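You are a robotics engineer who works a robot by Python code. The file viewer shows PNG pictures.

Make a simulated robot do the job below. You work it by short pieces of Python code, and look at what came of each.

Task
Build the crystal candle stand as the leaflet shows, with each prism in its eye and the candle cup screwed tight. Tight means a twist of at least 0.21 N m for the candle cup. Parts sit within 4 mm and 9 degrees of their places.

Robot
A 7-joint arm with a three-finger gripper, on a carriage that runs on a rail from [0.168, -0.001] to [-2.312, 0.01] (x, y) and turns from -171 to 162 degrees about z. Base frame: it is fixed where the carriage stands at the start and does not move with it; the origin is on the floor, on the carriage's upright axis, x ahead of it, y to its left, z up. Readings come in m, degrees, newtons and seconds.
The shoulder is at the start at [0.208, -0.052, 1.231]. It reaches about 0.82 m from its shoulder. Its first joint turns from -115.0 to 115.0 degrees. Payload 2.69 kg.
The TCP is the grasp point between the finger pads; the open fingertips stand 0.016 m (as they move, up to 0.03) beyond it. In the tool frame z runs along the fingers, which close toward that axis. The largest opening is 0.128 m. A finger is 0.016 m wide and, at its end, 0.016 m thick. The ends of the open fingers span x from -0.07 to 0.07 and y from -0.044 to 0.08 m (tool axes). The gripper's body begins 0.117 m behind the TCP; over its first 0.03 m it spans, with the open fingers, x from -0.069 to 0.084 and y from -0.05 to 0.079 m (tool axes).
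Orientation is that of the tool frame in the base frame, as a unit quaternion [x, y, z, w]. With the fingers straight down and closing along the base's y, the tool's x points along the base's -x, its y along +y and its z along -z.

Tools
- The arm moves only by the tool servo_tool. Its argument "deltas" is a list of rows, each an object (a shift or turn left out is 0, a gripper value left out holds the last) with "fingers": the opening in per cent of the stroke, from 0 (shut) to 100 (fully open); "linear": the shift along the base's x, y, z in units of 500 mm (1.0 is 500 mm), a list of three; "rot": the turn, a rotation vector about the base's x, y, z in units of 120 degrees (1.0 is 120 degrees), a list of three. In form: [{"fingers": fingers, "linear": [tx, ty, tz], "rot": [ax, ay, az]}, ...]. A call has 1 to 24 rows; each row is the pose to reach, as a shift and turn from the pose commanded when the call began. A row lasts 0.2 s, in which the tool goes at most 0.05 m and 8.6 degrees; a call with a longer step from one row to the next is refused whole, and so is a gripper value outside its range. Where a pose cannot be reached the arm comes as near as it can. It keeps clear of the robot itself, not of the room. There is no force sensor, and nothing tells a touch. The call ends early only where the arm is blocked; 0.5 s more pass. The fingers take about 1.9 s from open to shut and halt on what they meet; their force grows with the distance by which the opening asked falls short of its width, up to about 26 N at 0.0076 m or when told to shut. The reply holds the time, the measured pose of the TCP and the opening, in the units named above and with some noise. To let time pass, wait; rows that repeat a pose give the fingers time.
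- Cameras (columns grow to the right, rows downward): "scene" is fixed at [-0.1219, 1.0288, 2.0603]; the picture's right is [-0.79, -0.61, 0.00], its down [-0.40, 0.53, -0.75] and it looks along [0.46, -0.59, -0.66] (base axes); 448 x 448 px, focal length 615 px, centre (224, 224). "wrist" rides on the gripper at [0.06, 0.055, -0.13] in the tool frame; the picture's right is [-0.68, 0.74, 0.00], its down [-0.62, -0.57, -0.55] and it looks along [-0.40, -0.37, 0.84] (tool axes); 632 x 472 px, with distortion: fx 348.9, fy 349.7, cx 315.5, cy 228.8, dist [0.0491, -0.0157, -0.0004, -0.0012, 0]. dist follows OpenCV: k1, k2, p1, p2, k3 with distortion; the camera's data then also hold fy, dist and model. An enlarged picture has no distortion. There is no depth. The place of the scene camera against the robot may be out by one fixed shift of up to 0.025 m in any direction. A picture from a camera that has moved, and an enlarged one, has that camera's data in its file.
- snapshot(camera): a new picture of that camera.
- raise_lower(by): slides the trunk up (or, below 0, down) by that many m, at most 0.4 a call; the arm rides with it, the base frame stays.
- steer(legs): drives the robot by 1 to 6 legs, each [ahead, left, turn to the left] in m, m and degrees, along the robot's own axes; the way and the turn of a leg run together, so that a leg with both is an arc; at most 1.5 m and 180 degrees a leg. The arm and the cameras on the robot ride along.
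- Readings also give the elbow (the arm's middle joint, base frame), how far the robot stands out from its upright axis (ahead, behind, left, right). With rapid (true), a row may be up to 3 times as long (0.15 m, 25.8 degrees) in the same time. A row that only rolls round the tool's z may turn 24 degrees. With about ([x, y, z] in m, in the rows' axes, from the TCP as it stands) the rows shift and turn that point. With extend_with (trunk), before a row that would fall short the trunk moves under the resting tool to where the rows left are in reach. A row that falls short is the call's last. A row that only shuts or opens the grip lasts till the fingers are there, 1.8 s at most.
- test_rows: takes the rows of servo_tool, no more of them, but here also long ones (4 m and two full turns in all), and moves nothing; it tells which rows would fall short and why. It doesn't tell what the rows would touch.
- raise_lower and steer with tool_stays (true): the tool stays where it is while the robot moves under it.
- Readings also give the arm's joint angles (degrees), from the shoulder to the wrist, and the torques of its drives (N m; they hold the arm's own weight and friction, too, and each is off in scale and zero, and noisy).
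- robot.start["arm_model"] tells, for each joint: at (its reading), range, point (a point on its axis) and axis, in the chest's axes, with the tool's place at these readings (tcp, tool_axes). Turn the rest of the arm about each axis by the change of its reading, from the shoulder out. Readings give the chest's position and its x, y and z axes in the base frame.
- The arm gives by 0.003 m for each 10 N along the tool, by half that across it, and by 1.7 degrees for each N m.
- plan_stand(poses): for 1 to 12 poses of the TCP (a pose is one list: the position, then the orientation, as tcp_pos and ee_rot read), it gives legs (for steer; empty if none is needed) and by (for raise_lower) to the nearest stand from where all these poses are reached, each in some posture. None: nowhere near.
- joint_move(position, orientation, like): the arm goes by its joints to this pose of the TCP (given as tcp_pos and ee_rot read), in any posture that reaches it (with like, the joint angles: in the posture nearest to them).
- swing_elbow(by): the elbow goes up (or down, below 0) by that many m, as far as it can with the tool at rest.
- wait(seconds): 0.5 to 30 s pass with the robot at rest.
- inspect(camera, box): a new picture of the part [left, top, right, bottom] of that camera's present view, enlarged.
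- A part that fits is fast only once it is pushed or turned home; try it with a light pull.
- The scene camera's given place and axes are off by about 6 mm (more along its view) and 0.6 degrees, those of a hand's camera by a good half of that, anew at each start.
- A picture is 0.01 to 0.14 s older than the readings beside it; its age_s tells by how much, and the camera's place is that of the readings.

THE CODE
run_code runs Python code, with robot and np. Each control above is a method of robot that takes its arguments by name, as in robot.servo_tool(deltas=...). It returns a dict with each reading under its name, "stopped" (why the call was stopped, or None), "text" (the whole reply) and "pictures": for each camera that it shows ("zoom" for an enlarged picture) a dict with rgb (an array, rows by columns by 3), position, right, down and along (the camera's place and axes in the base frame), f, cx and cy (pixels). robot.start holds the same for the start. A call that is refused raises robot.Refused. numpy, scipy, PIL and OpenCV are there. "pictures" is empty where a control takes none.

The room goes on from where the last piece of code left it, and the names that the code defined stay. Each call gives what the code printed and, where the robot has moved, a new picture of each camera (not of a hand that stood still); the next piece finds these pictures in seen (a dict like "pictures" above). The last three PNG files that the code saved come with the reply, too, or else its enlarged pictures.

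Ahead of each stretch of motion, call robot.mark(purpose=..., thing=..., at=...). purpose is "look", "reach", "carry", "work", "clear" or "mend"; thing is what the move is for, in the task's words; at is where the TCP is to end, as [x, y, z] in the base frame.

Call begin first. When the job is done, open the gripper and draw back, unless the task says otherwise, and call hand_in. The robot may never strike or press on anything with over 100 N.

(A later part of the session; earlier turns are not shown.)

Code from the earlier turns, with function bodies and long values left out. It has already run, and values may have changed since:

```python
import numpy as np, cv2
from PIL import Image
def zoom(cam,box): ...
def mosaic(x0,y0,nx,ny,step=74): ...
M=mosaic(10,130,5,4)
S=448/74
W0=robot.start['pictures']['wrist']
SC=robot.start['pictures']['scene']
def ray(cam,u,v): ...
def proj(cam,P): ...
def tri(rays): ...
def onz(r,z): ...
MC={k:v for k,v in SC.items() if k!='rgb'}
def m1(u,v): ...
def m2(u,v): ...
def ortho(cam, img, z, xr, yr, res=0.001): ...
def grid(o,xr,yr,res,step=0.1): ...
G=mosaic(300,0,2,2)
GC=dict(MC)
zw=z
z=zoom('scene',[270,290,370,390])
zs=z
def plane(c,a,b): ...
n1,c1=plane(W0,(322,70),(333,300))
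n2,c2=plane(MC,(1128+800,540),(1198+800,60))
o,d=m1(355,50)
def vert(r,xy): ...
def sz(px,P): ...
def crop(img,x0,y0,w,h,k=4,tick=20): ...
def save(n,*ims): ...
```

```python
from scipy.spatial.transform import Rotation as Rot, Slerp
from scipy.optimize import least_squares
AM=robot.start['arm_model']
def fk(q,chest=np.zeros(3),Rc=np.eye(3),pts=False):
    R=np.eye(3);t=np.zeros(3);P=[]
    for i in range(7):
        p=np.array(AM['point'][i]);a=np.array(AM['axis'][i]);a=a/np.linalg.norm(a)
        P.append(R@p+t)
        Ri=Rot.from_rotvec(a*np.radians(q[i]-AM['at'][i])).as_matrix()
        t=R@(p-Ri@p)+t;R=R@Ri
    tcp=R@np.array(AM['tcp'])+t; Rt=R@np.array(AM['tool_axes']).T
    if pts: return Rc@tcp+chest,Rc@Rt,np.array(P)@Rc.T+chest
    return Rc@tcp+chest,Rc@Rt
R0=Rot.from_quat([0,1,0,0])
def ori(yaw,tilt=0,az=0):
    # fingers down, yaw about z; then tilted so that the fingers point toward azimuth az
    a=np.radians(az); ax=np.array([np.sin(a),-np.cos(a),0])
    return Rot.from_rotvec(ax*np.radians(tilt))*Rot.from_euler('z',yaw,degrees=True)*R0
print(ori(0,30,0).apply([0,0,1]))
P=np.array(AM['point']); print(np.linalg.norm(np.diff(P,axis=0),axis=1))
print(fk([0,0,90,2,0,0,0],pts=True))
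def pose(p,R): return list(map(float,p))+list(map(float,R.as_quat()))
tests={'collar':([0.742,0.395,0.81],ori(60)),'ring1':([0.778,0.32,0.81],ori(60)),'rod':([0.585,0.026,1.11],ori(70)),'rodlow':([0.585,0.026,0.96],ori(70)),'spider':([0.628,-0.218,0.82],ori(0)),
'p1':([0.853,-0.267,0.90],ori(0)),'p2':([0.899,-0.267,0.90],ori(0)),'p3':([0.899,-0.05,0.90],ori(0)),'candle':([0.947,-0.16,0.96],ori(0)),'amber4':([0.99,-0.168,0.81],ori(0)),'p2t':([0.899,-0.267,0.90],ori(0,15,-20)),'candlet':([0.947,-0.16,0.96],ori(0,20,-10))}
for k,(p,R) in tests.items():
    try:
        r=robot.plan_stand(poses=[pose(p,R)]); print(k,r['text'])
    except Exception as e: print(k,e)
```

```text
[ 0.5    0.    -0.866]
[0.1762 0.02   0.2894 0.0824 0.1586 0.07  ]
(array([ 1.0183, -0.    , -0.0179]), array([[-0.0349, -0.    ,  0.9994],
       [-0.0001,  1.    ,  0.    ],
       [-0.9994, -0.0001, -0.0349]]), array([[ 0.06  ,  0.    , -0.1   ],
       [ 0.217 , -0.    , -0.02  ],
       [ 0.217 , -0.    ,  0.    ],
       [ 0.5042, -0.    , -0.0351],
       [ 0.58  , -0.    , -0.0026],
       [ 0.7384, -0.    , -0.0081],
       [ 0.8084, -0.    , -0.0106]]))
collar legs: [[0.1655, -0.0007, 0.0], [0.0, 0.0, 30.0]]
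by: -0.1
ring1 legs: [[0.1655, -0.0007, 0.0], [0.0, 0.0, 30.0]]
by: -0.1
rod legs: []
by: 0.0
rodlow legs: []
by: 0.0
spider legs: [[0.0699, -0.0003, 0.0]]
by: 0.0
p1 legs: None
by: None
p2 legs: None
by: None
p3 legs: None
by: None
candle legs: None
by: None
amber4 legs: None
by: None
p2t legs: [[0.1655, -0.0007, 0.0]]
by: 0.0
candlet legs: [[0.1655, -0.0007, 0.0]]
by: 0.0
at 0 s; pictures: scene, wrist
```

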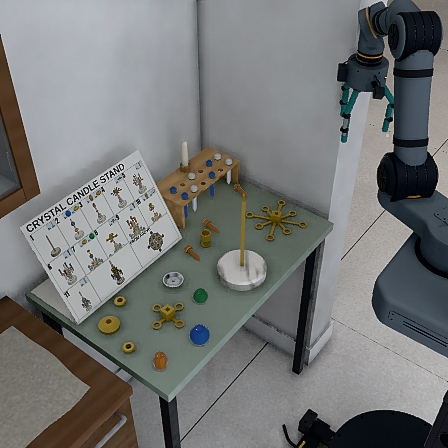

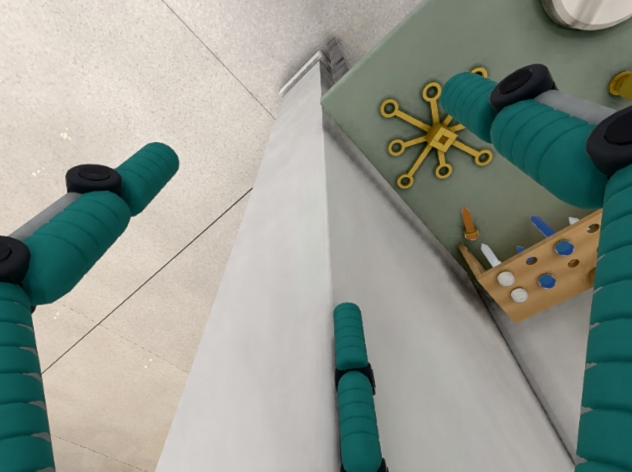

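```python
RNG=np.array(AM['range'])
def ik(p,R,q0,chest,Rc=np.eye(3),w=1e-4):
    Rm=R.as_matrix();q0=np.array(q0,float)
    def f(q):
        t,Rt=fk(q,chest,Rc)
        return np.r_[(t-p)*10,Rot.from_matrix(Rt@Rm.T).as_rotvec()*2,(q-q0)*w]
    s=least_squares(f,np.clip(q0,RNG[:,0]+0.1,RNG[:,1]-0.1),bounds=(RNG[:,0],RNG[:,1]))
    return s.x,np.linalg.norm(s.fun[:3])/10,np.degrees(np.linalg.norm(s.fun[3:6])/2)
q0=robot.start['joint angles']
for cz in (1.25,1.17):
  ch=np.array([0.166,0,cz]); print('chest',cz)
  for k,(p,R) in {'collar':([0.742,0.395,0.81],ori(60)),'collarup':([0.742,0.395,1.0],ori(60)),'ring1':([0.778,0.32,0.81],ori(60)),'amberbead':([0.56,0.405,0.82],ori(60)),'rod':([0.585,0.026,1.11],ori(70)),'rodhi':([0.585,0.026,1.22],ori(70)),'rodlow':([0.585,0.026,0.96],ori(70)),'spider':([0.628,-0.218,0.82],ori(0)),
    'p1':([0.853,-0.267,0.90],ori(0,8,-20)),'p1up':([0.853,-0.267,1.0],ori(0,8,-20)),'p2':([0.899,-0.267,0.90],ori(0,15,-20)),'eye':([0.50,0.026,1.04],ori(60)),'candle':([0.947,-0.16,0.96],ori(0,20,-10))}.items():
    q,e,a=ik(np.array(p),R,q0,ch); print(k,np.round(q),round(e,4),round(a,1))
```

```text
chest 1.25
collar [-36.  -2.  93.  34. -17.  62. -39.] 0.0 0.0
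collarup [-35.  -4.  62.  55. -21.  74. -42.] 0.0 0.0
ring1 [-29.  -2.  88.  46. -14.  54. -44.] 0.0 0.0
amberbead [-46.  -6.  69.  97.  -4.  15. -11.] 0.0 0.0
rod [ -8.   7.  -3. 141. -13.  49. -82.] 0.0 0.0
rodhi [ -5.   2. -13. 121. -25.  86. -92.] 0.0 0.0
rodlow [-25.  36.  33. 147.  -6.   0. -75.] 0.0 0.0
spider [ -4.  47.  67. 107.  -2.   6. -44.] 0.0 0.0
p1 [ 13.  14.  74.  55. -12.  50. -41.] 0.0 0.0
p1up [ 13.  13.  61.  58. -16.  62. -44.] 0.0 0.0
p2 [ 12.  12.  77.  49. -10.  46. -38.] 0.0 0.0
eye [-55.  84.  12. 147.  -6.  25. -95.] 0.0 0.0
candle [  2.  14.  67.  58.  -7.  41. -30.] 0.0 0.0
chest 1.17
collar [-35.  -3.  76.  52. -16.  61. -38.] 0.0 0.0
collarup [-35.  -3.  56.  47. -27.  91. -49.] 0.0 0.0
ring1 [-29.  -2.  73.  59. -15.  56. -44.] 0.0 0.0
amberbead [-46.  -7.  55. 105.  -6.  23. -13.] 0.0 0.0
rod [ -6.   4. -11. 127. -21.  76. -89.] 0.0 0.0
rodhi [  -3.   -2.  -13.  101.  -37.  112. -102.] 0.0 0.0
rodlow [-17.  23.  12. 147.  -6.  25. -82.] 0.0 0.0
spider [ -2.  44.  52. 116.  -4.  14. -46.] 0.0 0.0
p1 [ 13.  14.  63.  58. -15.  59. -43.] 0.0 0.0
p1up [ 15.  11.  54.  52. -21.  78. -48.] 0.0 0.0
p2 [ 12.  13.  66.  53. -12.  53. -40.] 0.0 0.0
eye [-37.  61. -13. 147. -14.  53. -99.] 0.0 0.0
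candle [  3.  13.  58.  57. -11.  52. -31.] 0.0 0.0
at 0 s; pictures: none, as the robot has not moved
```

```python
r=robot.snapshot(camera='wrist'); print(r.keys()); print(r['text'])
A=[]
for i in range(8):
    p=robot.snapshot(camera='wrist')['pictures']['wrist']; A.append(np.r_[p['position'],p['right'],p['along']])
print(np.array(A))
import time
```

```text
dict_keys(['stopped', 'text', 'taken', 'pictures'])
taken
[[ 0.3819 -0.238   1.2987  0.6767  0.7364  0.0002  0.4036 -0.3707 -0.8365]
 [ 0.3819 -0.238   1.2987  0.6767  0.7364  0.0002  0.4036 -0.3707 -0.8365]
 [ 0.3819 -0.238   1.2987  0.6767  0.7364  0.0002  0.4036 -0.3707 -0.8365]
 [ 0.3819 -0.238   1.2987  0.6767  0.7364  0.0002  0.4036 -0.3707 -0.8365]
 [ 0.3819 -0.238   1.2987  0.6767  0.7364  0.0002  0.4036 -0.3707 -0.8365]
 [ 0.3819 -0.238   1.2987  0.6767  0.7364  0.0002  0.4036 -0.3707 -0.8365]
 [ 0.3819 -0.238   1.2987  0.6767  0.7364  0.0002  0.4036 -0.3707 -0.8365]
 [ 0.3819 -0.238   1.2987  0.6767  0.7364  0.0002  0.4036 -0.3707 -0.8365]]
at 0 s; pictures: none, as the robot has not moved
```

```python
class St: pass
st=St(); st.p=np.array(robot.start['tcp_pos']); st.R=R0; st.f=100.; st.last=robot.start; st.log=[]
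def meas(r=None):
    r=r or st.last
    return np.array(r['tcp_pos']),Rot.from_quat(r['ee_rot'])
def report(r):
    st.last=r; p,R=meas(r)
    st.log.append((st.p.copy(),st.R,p,R,r['grip_width'],r['joint angles'],r['joint torques'],r['t']))
    print('t',r['t'],'tcp',p,'err mm',np.round((p-st.p)*1000,1),'rot err',np.round(np.degrees((R*st.R.inv()).as_rotvec()),2),'grip',r['grip_width'],'stopped',r['stopped'])
    print('   q',r['joint angles'],'tau',r['joint torques'],'chest',r['chest position'])
def build(wps,v=0.04,w=7.0,blend=0.04,acc=2.0,vend=None):
    """wps: list of (p,R or None,fingers or None). Returns the rows' poses along a blended path."""
    P=[st.p.copy()];Rs=[st.R];F=[st.f]
    for wp in wps:
        P.append(np.array(wp[0],float)); Rs.append(wp[1] if len(wp)>1 and wp[1] is not None else Rs[-1]); F.append(wp[2] if len(wp)>2 and wp[2] is not None else F[-1])
    n=len(P)-1
    T=[max(np.linalg.norm(P[i+1]-P[i])/v,np.degrees((Rs[i+1]*Rs[i].inv()).magnitude())/w,1e-3) for i in range(n)]
    Tc=np.r_[0,np.cumsum(T)]
    sl=Slerp(Tc,Rot.concatenate(Rs))
    Pa=np.array(P)
    def lin(s): return np.array([np.interp(s,Tc,Pa[:,k]) for k in range(3)])
    def pos(s):
        for i in range(1,n):
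            li=max(np.linalg.norm(P[i]-P[i-1]),1e-6); lo=max(np.linalg.norm(P[i+1]-P[i]),1e-6)
            a=min(blend/li,0.45)*T[i-1]; b=min(blend/lo,0.45)*T[i]
            if Tc[i]-a<s<Tc[i]+b:
                u=(s-(Tc[i]-a))/(a+b); return (1-u)**2*lin(Tc[i]-a)+2*u*(1-u)*P[i]+u*u*lin(Tc[i]+b)
        return lin(s)
    tot=Tc[-1]
    N=max(int(np.ceil(tot+acc)),1)
    k=np.arange(N)+0.5
    sp=np.minimum(1,np.minimum(k/(acc+1e-9),(N-k)/(acc+1e-9))) if acc>0 else np.ones(N)
    s=np.minimum(np.cumsum(sp)/sp.sum()*tot,tot)
    return [(pos(x),sl(x),float(np.interp(x,Tc,F))) for x in s]
def rows_of(poses,p0,Rr,fing=True):
    rows=[]
    for p,R,f in poses:
        d={'linear':[float(x) for x in (p-p0)/0.5],'rot':[float(x) for x in np.degrees((R*Rr.inv()).as_rotvec())/120]}
        if f is not None and fing: d['fingers']=float(np.clip(f,0,100))
        rows.append(d)
    return rows
def send(poses):
    i=0
    nch=int(np.ceil(len(poses)/24)); per=int(np.ceil(len(poses)/nch))
    while i<len(poses):
        ch=poses[i:i+per]; i+=per
        fing=any(abs(c[2]-st.f)>1e-6 for c in ch)
        r=robot.servo_tool(deltas=rows_of(ch,st.p,st.R,fing))
        st.p,st.R,st.f=ch[-1][0].copy(),ch[-1][1],ch[-1][2]
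        report(r)
        if r['stopped']:
            print(r['text']); return r
    return r
def go(*wps,**k): return send(build(list(wps),**k))
def test(*wps,**k):
    poses=build(list(wps),**k)
    if len(poses)>24: poses=[poses[int(round(i))] for i in np.linspace(0,len(poses)-1,24)]
    r=robot.test_rows(deltas=rows_of(poses,st.p,st.R,False)); print(r['text']); return r
def grip(f,n=1):
    r=robot.servo_tool(deltas=[{'fingers':float(f)}]*n); st.f=float(f); report(r); return r
def mark(p,t,a): robot.mark(purpose=p,thing=t,at=[float(x) for x in a])
def nocam(z): return {a:b for a,b in z.items() if a!='rgb'}
def hires(k=3):
    """undistorted k-fold mosaic of the wrist view"""
    out=np.zeros((472*k,632*k,3),np.uint8); f=349.0*k; cx=316*k; cy=229*k
    best=np.full(out.shape[:2],-1e9,np.float32)
    U,V=np.meshgrid(np.arange(632*k,dtype=np.float32),np.arange(472*k,dtype=np.float32))
    for j in range(k):
        for i in range(k):
            b=[max(0,i*632//k-6),max(0,j*472//k-5),min(632,(i+1)*632//k+6),min(472,(j+1)*472//k+5)]
            z=zoom('wrist',b)
            mu=(U-cx)/f*z['f']+z['cx']; mv=(V-cy)/f*z['f']+z['cy']
            sc=np.minimum(np.minimum(mu,631-mu),np.minimum(mv,471-mv))
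            m=(sc>best)&(sc>=0)
            out[m]=cv2.remap(z['rgb'],mu.astype(np.float32),mv.astype(np.float32),cv2.INTER_LINEAR)[m]; best[m]=sc[m]
    c=nocam(z); c.update(f=f,cx=cx,cy=cy,rgb=out); return c
V={}
def keep(name,k=3):
    t0=time.time(); c=hires(k); c['tcp'],c['R']=meas(); c['grip']=st.last['grip_width']; c['cmd']=(st.p.copy(),st.R); V[name]=c
    print(name,'cam in tool',c['R'].inv().apply(c['position']-c['tcp']),round(time.time()-t0,1),'s'); return c
keep('s0')
test(([0.43,-0.2,1.2],ori(10)),([0.40,-0.04,1.26],ori(55),70))
mark('reach','brass collar',[0.40,-0.04,1.26])
go(([0.43,-0.2,1.2],ori(10),100),([0.40,-0.04,1.26],ori(55),70))
keep('s1'); save('a.png',V['s1']['rgb'])
```

```text
s0 cam in tool [ 0.06    0.0552 -0.1307] 7.2 s
every row is in reach
t 2.7 tcp [ 0.4005 -0.0384  1.2631] err mm [0.5 1.6 3.1] rot err [-0.2  -0.11  0.13] grip 0.0889 stopped None
   q [1.5, 8.5, -16.8, 113.7, -30.9, 99.8, -95.8] tau [-0.02, 0.23, -2.8, -5.24, -0.02, -0.05, -0.01] chest [0.0004, 0.0003, 1.2519]
s1 cam in tool [ 0.0584  0.0553 -0.1283] 7.1 s
at 3 s; pictures: scene, wrist, a.png
```

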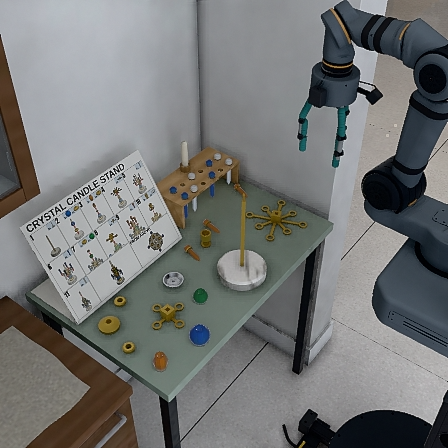

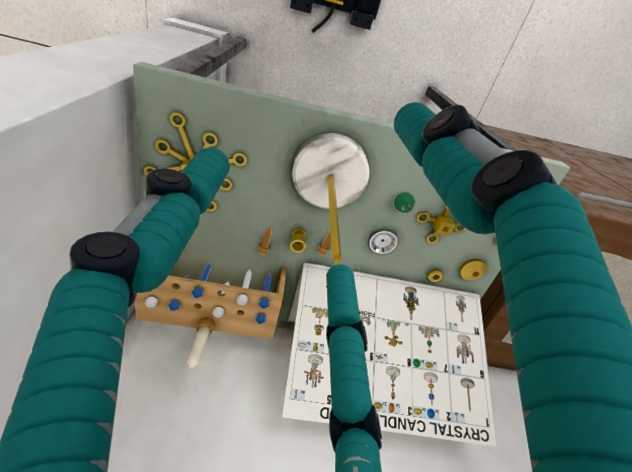

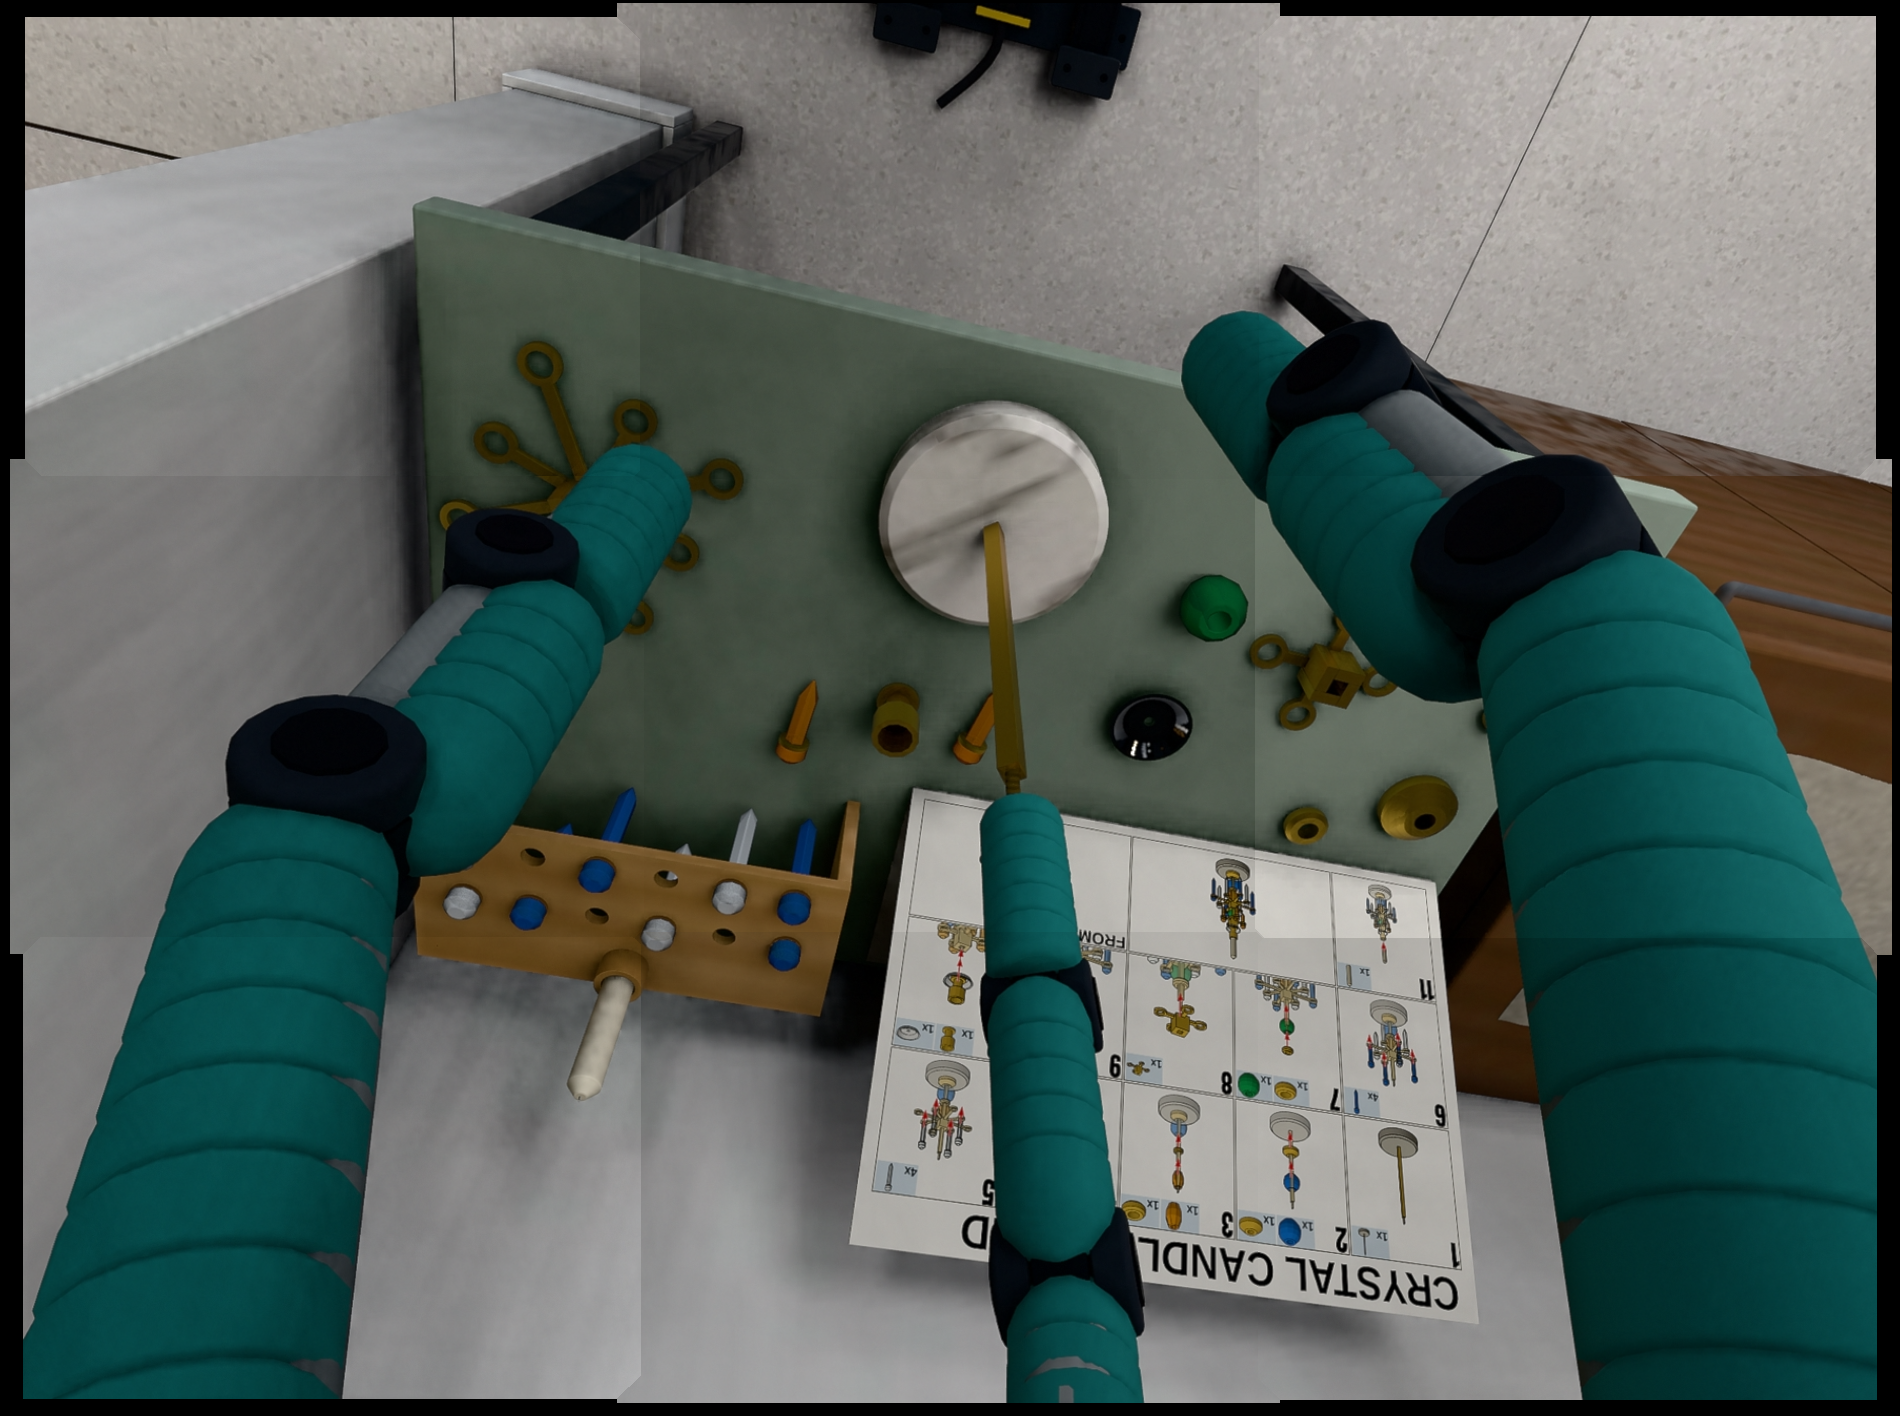

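```python
def Rcam(c): 
    return Rot.from_matrix(np.array([c['right'],c['down'],c['along']]).T)
RCT=R0.inv()*Rcam(V['s0']); print(RCT.as_matrix().T)
OFF=np.array([0.06,0.055,-0.13])
def tcp_from_cam(c):
    R=Rcam(c)*RCT.inv(); return np.array(c['position'])-R.apply(OFF),R
for n in V:
    p,R=tcp_from_cam(V[n]); print(n,p,(p-V[n]['cmd'][0])*1000,np.degrees((R*V[n]['cmd'][1].inv()).as_rotvec()))
mark('reach','brass collar',[0.566,-0.04,1.26])
r=robot.steer(legs=[[0.168,0,0]]); print(r['text']); st.last=r
c=keep('s2'); print(tcp_from_cam(c)[0],tcp_from_cam(c)[1].as_quat(), st.R.as_quat()); save('a.png',c['rgb'])
```

```text
[[-0.6766  0.7363 -0.0002]
 [-0.6159 -0.5661 -0.548 ]
 [-0.4036 -0.3707  0.8365]]
s0 [ 0.4419 -0.293   1.1687] [0.  0.2 0.7] [0. 0. 0.]
s1 [ 0.4012 -0.0368  1.2614] [1.1963 3.2121 1.4142] [-0.1849 -0.1229  0.1649]
t: 4.5
tcp_pos: [0.5678, -0.0358, 1.2623]
ee_rot: [-0.465, 0.885, -0.002, 0.0]
grip_width: 0.0889
joint angles: [1.6, 8.5, -16.8, 113.8, -30.8, 99.7, -95.8]
joint torques: [-0.17, 0.24, -3.18, -5.8, -0.09, 0.15, -0.04]
elbow: [0.3335, 0.0074, 1.5367]
trunk travel left (down, up): [-0.868, 0.122]
robot x, y, heading: [0.1674, -0.0021, 0.3]
stands out: [0.471, 2.688, 0.226, 0.219]
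chest position: [0.1658, -0.0004, 1.2513]
chest axes: [[1.0, 0.0078, -0.001], [-0.0078, 1.0, 0.0], [0.001, 0.0, 1.0]]
s2 cam in tool [ 0.0595  0.0555 -0.1284] 6.8 s
[ 0.5676 -0.0349  1.2607] [-0.4653  0.8852 -0.001   0.0001] [-0.4617  0.887   0.      0.    ]
at 4 s; pictures: scene, wrist, a.png
```

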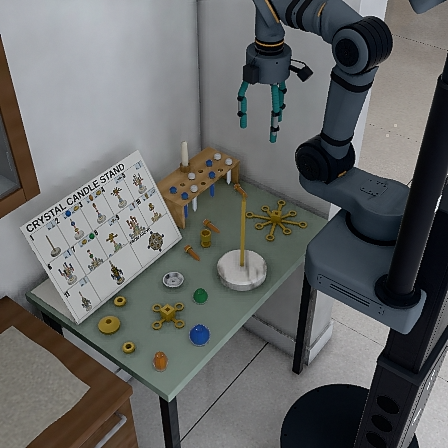

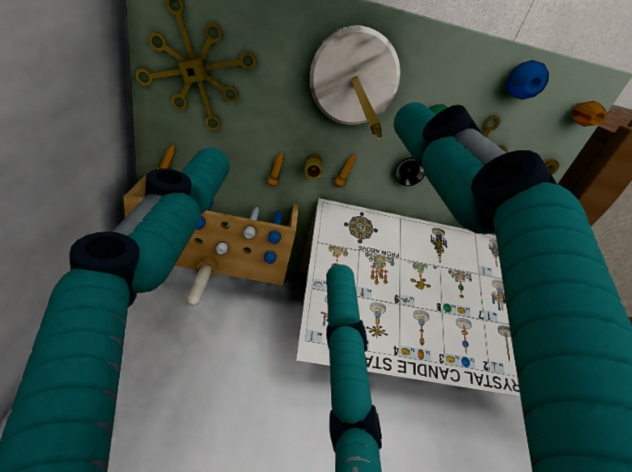

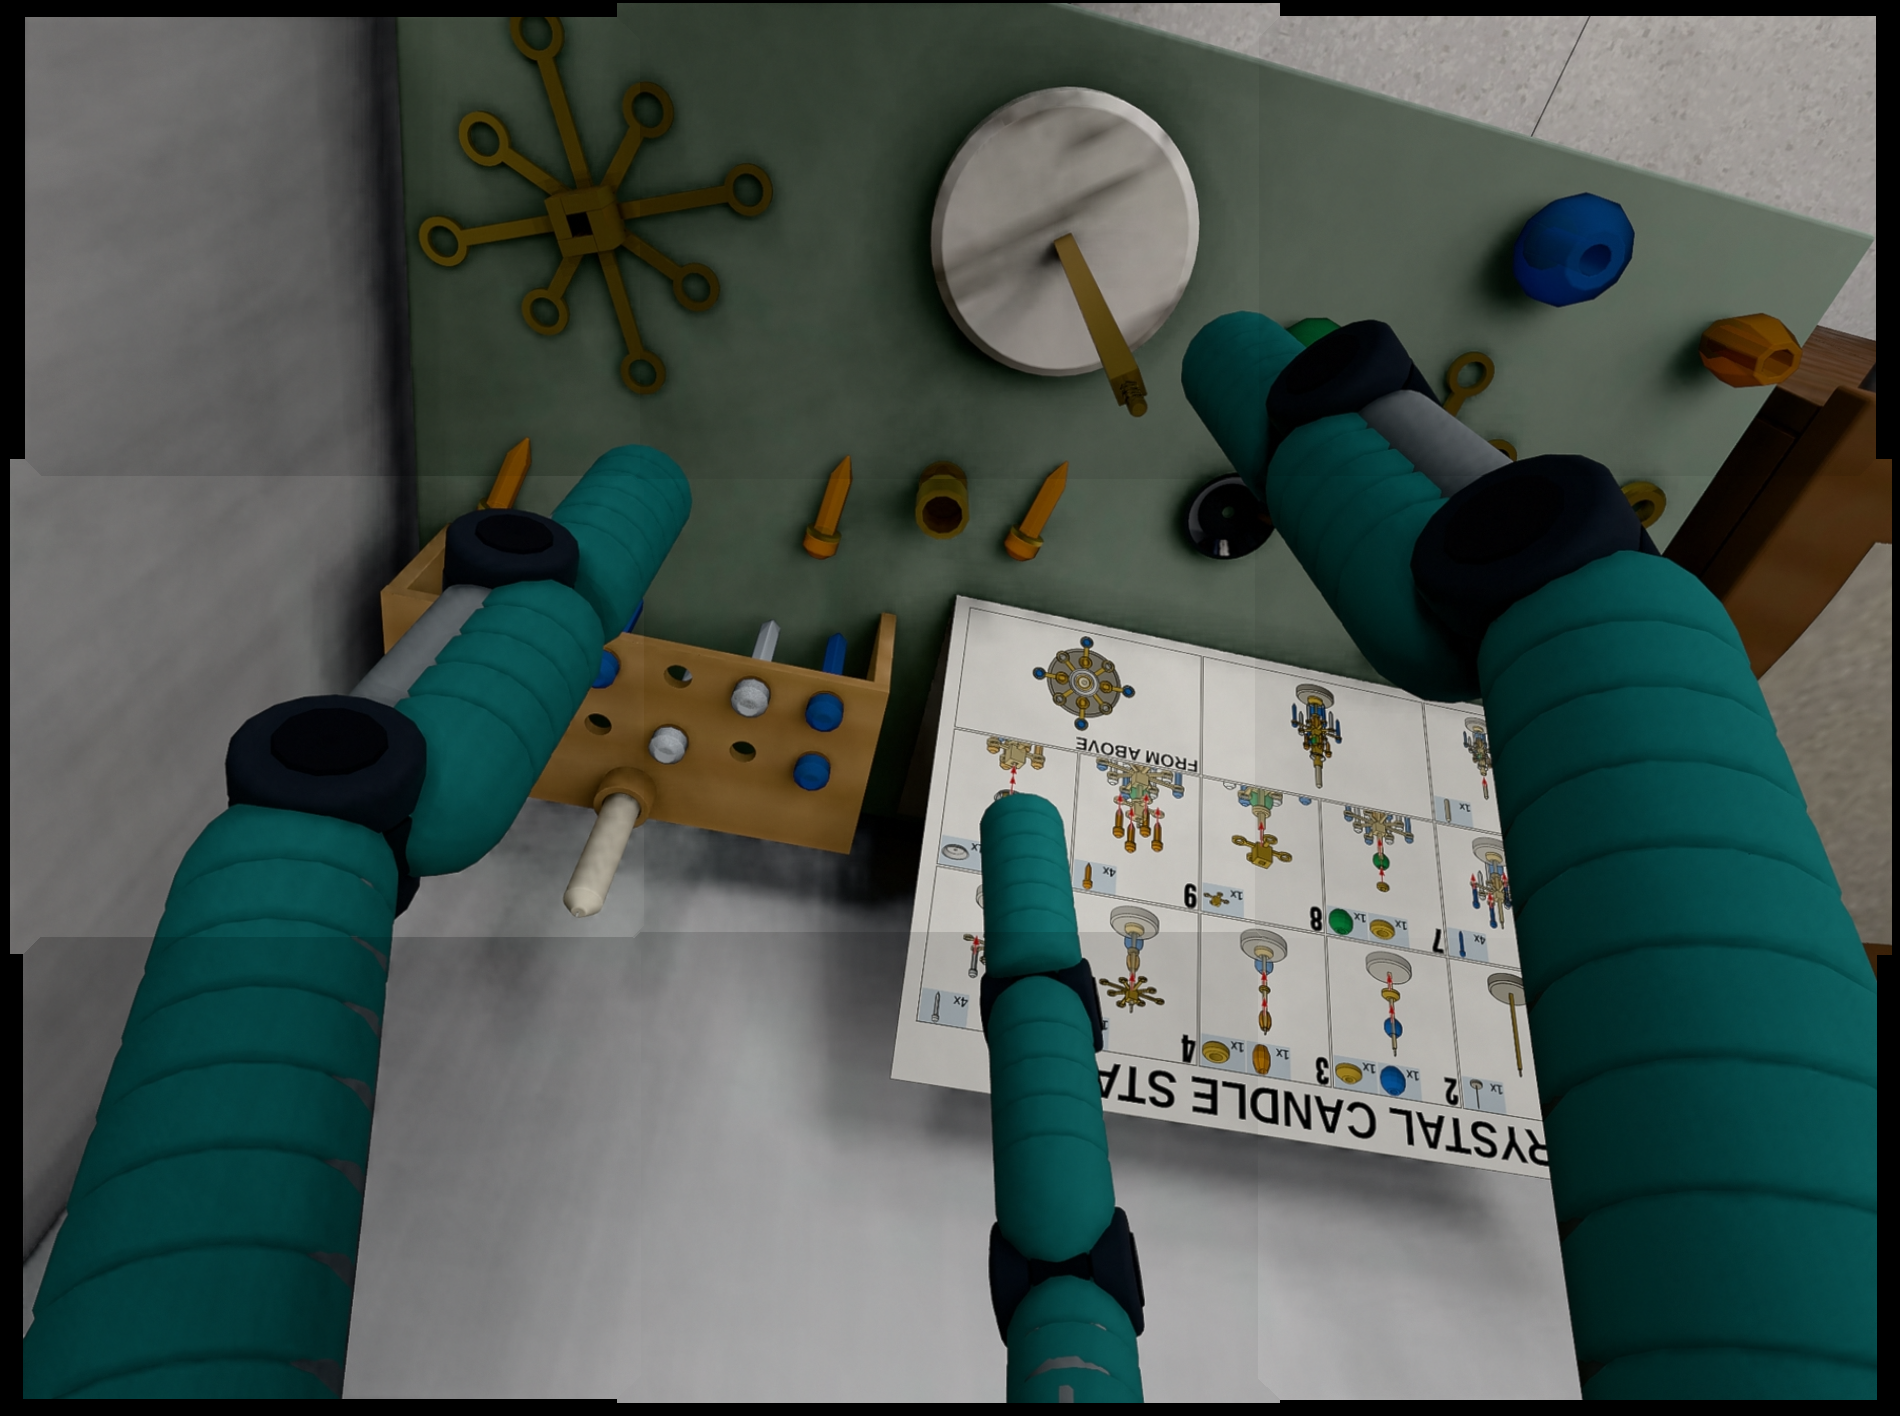

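```python
mark('reach','brass collar',[0.567,-0.036,1.18])
r=robot.raise_lower(by=-0.08); print(r['text']); st.last=r
c=keep('s3'); print(tcp_from_cam(c)[0],tcp_from_cam(c)[1].as_quat()); save('a.png',c['rgb'])
Rch=Rot.from_matrix(np.array(r['chest axes']).T)
st.R=Rot.from_euler('z',0.447,degrees=True)*st.R
st.p=np.array(r['chest position'])+Rot.from_euler('z',0.447,degrees=True).apply(np.array([0.40,-0.04,1.26])-[0.0005,0.0002,1.2519])
print(st.p)
```

```text
t: 6.0
tcp_pos: [0.5672, -0.0354, 1.1829]
ee_rot: [-0.466, 0.885, -0.001, 0.001]
grip_width: 0.0889
joint angles: [1.5, 8.6, -16.8, 113.7, -30.8, 99.8, -95.8]
joint torques: [-0.45, 0.66, -2.76, -5.32, 0.07, -0.06, 0.01]
elbow: [0.3302, 0.0031, 1.4557]
trunk travel left (down, up): [-0.788, 0.202]
robot x, y, heading: [0.1678, -0.002, 0.3]
stands out: [0.47, 2.688, 0.226, 0.218]
chest position: [0.1663, -0.001, 1.1707]
chest axes: [[1.0, 0.0078, 0.0002], [-0.0078, 1.0, 0.0001], [-0.0002, -0.0001, 1.0]]
s3 cam in tool [ 0.059   0.0556 -0.1301] 7.0 s
[ 0.5674 -0.0345  1.1831] [-0.4658  0.8849 -0.002   0.0012]
[ 0.5661 -0.0381  1.1788]
at 6 s; pictures: scene, wrist, a.png
```

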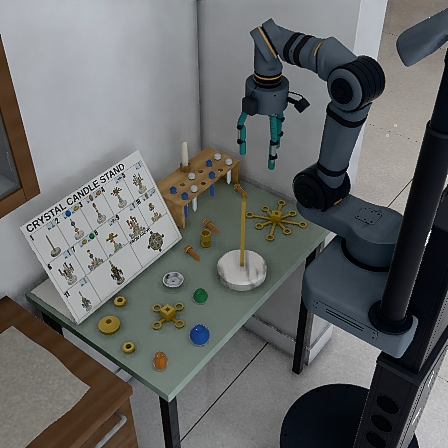

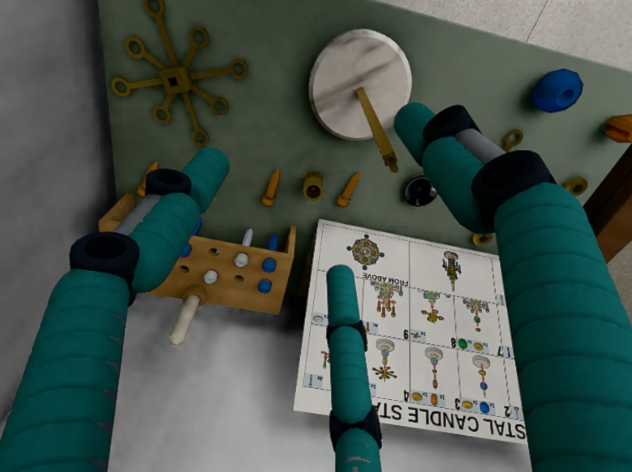

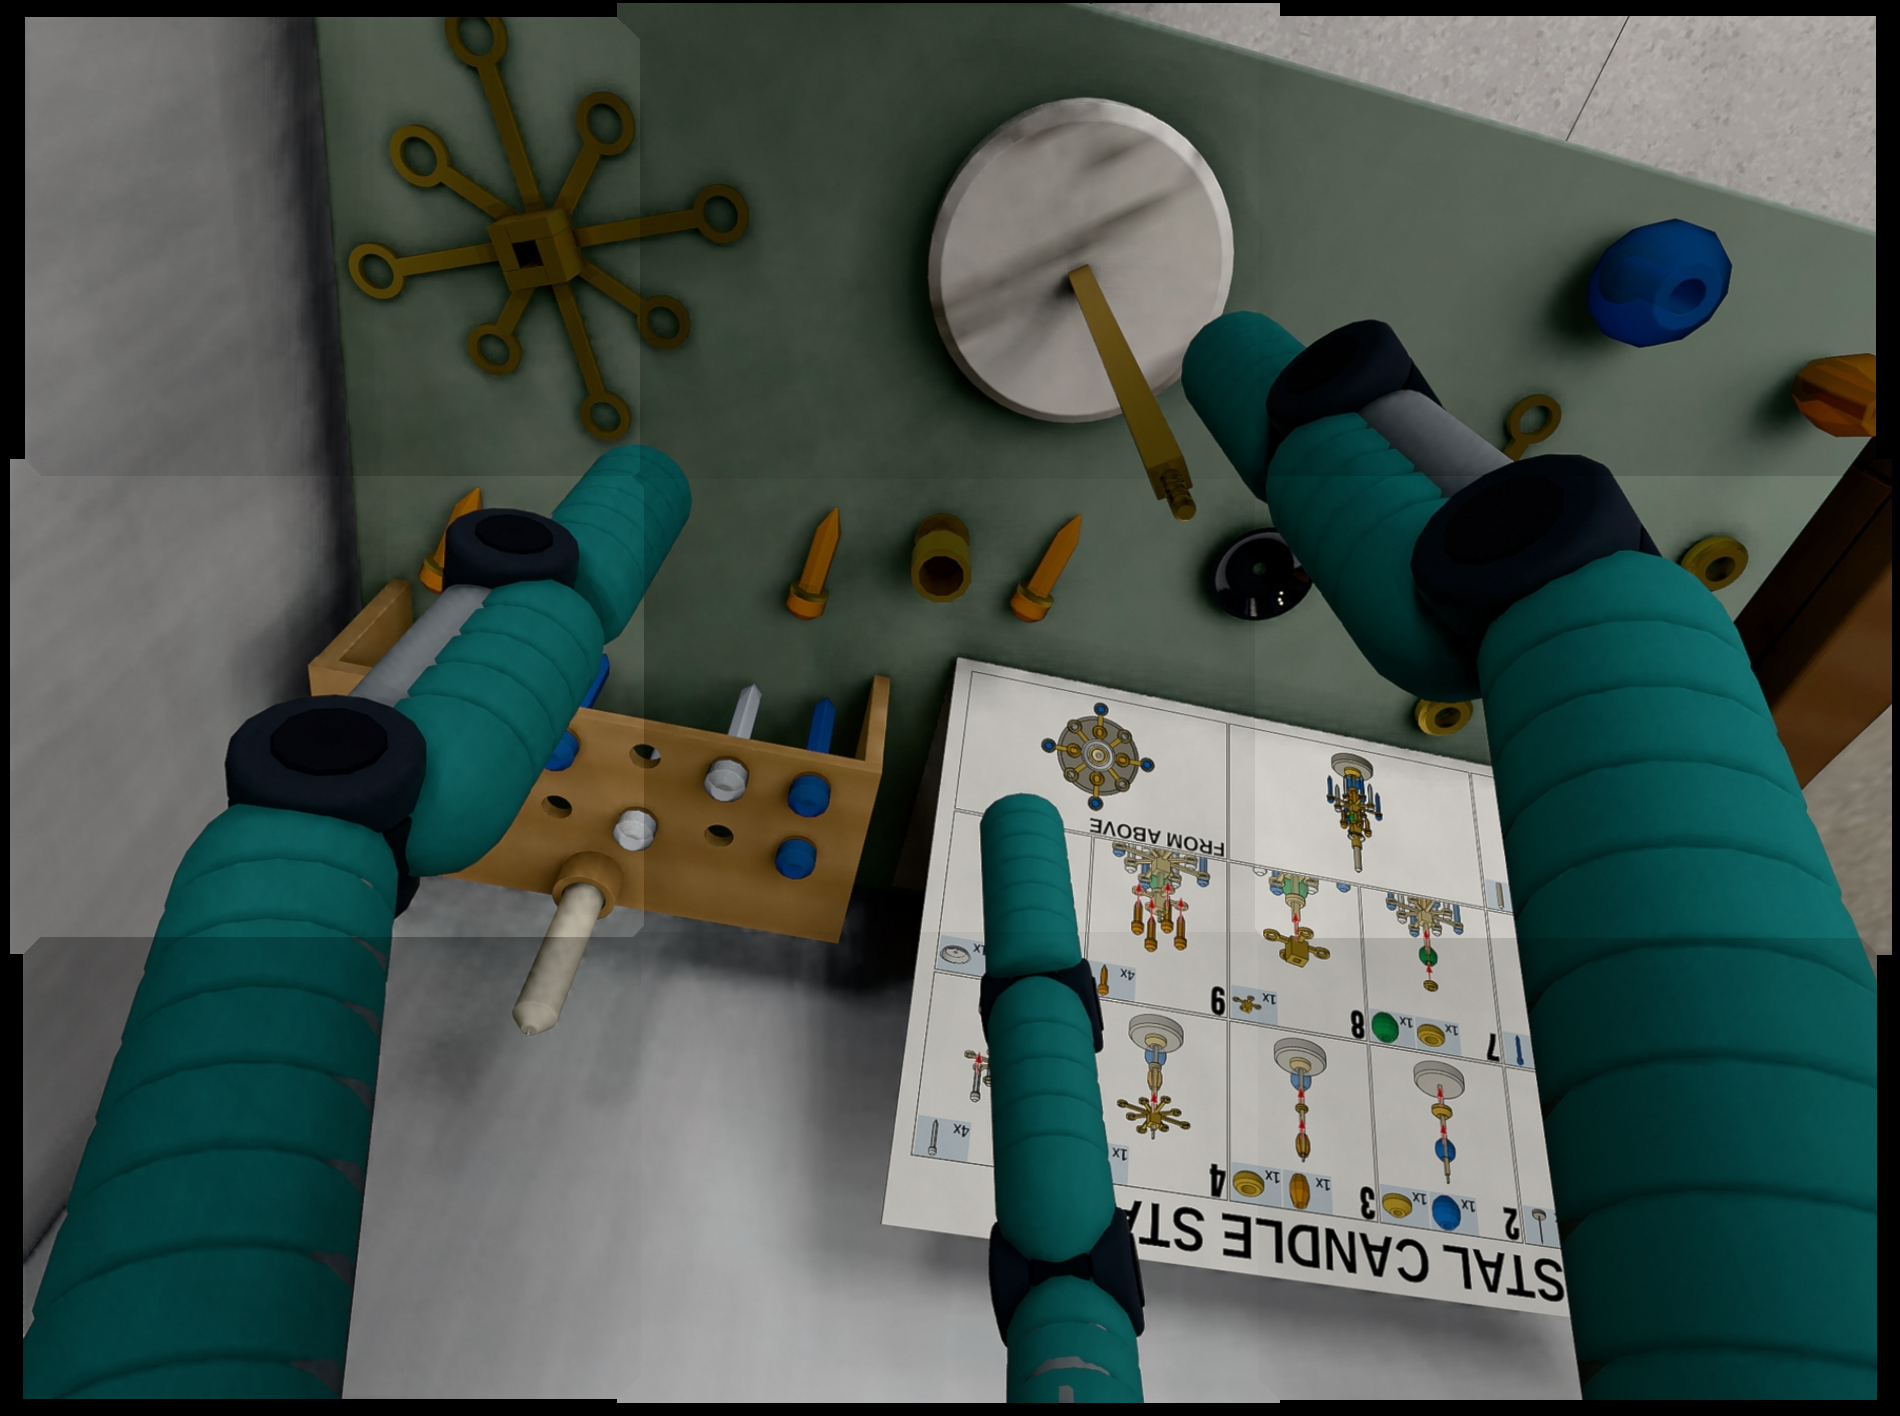

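```python
o,d=ray(SC,38,195)
for t in (1.0,1.1,1.2,1.3,1.4,1.5):
    P=o+d*t*1.046; print(P,[np.round(proj(V[n],P)[0]) for n in ('s1','s2','s3')])
z=zoom('scene',[0,0,224,224]); save('a.png',cv2.resize(z['rgb'],None,fx=2,fy=2))
print('leaflet top corners',tri([ray(SC,15+305/448*180,145+12/448*180),ray(V['s1'],849,1244),ray(V['s2'],891,1078),ray(V['s3'],882,1224)]),tri([ray(SC,15+13/448*180,145+204/448*180),ray(V['s1'],1478,1323)]))
print('collar',tri([ray(MC,596.5,1158.5),ray(V['s1'],1424,821)]))
print('rod tip',tri([ray(MC,1415,388),ray(V['s2'],1137,407),ray(V['s3'],1184,509)]))
```

```text
[0.5928 0.5951 1.4316] [array([4152., 2710.]), array([7317., 3086.]), array([18758.,  8696.])]
[0.6642 0.5517 1.3687] [array([2926., 2136.]), array([4053., 2068.]), array([5687., 3176.])]
[0.7357 0.5083 1.3059] [array([2286., 1836.]), array([2848., 1692.]), array([3432., 2223.])]
[0.8072 0.465  1.243 ] [array([1892., 1651.]), array([2222., 1497.]), array([2497., 1829.])]
[0.8786 0.4216 1.1801] [array([1626., 1526.]), array([1838., 1377.]), array([1986., 1612.])]
[0.9501 0.3782 1.1173] [array([1433., 1436.]), array([1579., 1296.]), array([1663., 1476.])]
leaflet top corners (array([0.961 , 0.0234, 1.0436]), [0.0061775489531982865, 0.002835077973009403, 0.0028496929612666162, 0.0007168733709319309]) (array([0.9585, 0.4422, 1.0479]), [0.004461032838923619, 0.004461032838923576])
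collar (array([0.7415, 0.3949, 0.8039]), [0.004087029548785736, 0.004087029548785646])
rod tip (array([0.5793, 0.0273, 1.075 ]), [0.004749339206514672, 0.0023742321083937983, 0.002388688781163922])
at 6 s; pictures: a.png
```

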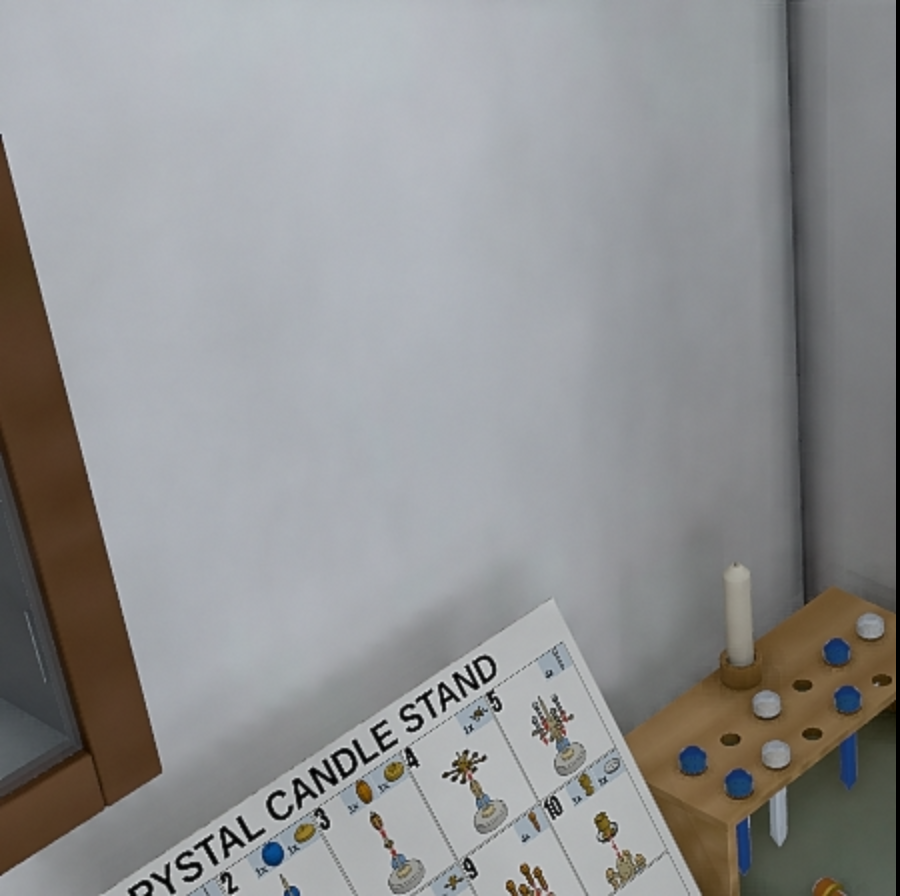

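```python
st.p=np.array([0.5673,-0.0352,1.1825])
wp=[([0.62,0.13,1.15],ori(58),65),([0.738,0.392,0.90],ori(60),60)]
test(*wp)
mark('reach','brass collar',[0.741,0.395,0.818])
go(*wp,blend=0.08)
c=keep('s4'); print(tcp_from_cam(c)[0]); save('a.png',c['rgb'])
def szoom(P,half=37):
    u,v=proj(SC,P)[0]; u=int(np.clip(round(u),half,448-half)); v=int(np.clip(round(v),half,448-half))
    return zoom('scene',[u-half,v-half,u+half,v+half])
zz=szoom(st.p+[0,0,-0.01]); V['s4s']=zz; save('b.png',cv2.resize(zz['rgb'],None,fx=2,fy=2))
```

```text
every row is in reach
t 9.8 tcp [0.7353 0.394  0.9026] err mm [-2.7  2.   2.6] rot err [-0.21  0.14  0.  ] grip 0.0767 stopped None
   q [-36.5, -1.0, 62.6, 58.3, -19.3, 69.6, -41.2] tau [0.12, 0.58, -16.84, -5.07, 0.09, -0.04, 0.03] chest [0.1665, -0.0009, 1.1707]
s4 cam in tool [ 0.0585  0.0553 -0.1297] 7.0 s
[0.736  0.3954 0.9025]
at 10 s; pictures: scene, wrist, a.png, b.png
```

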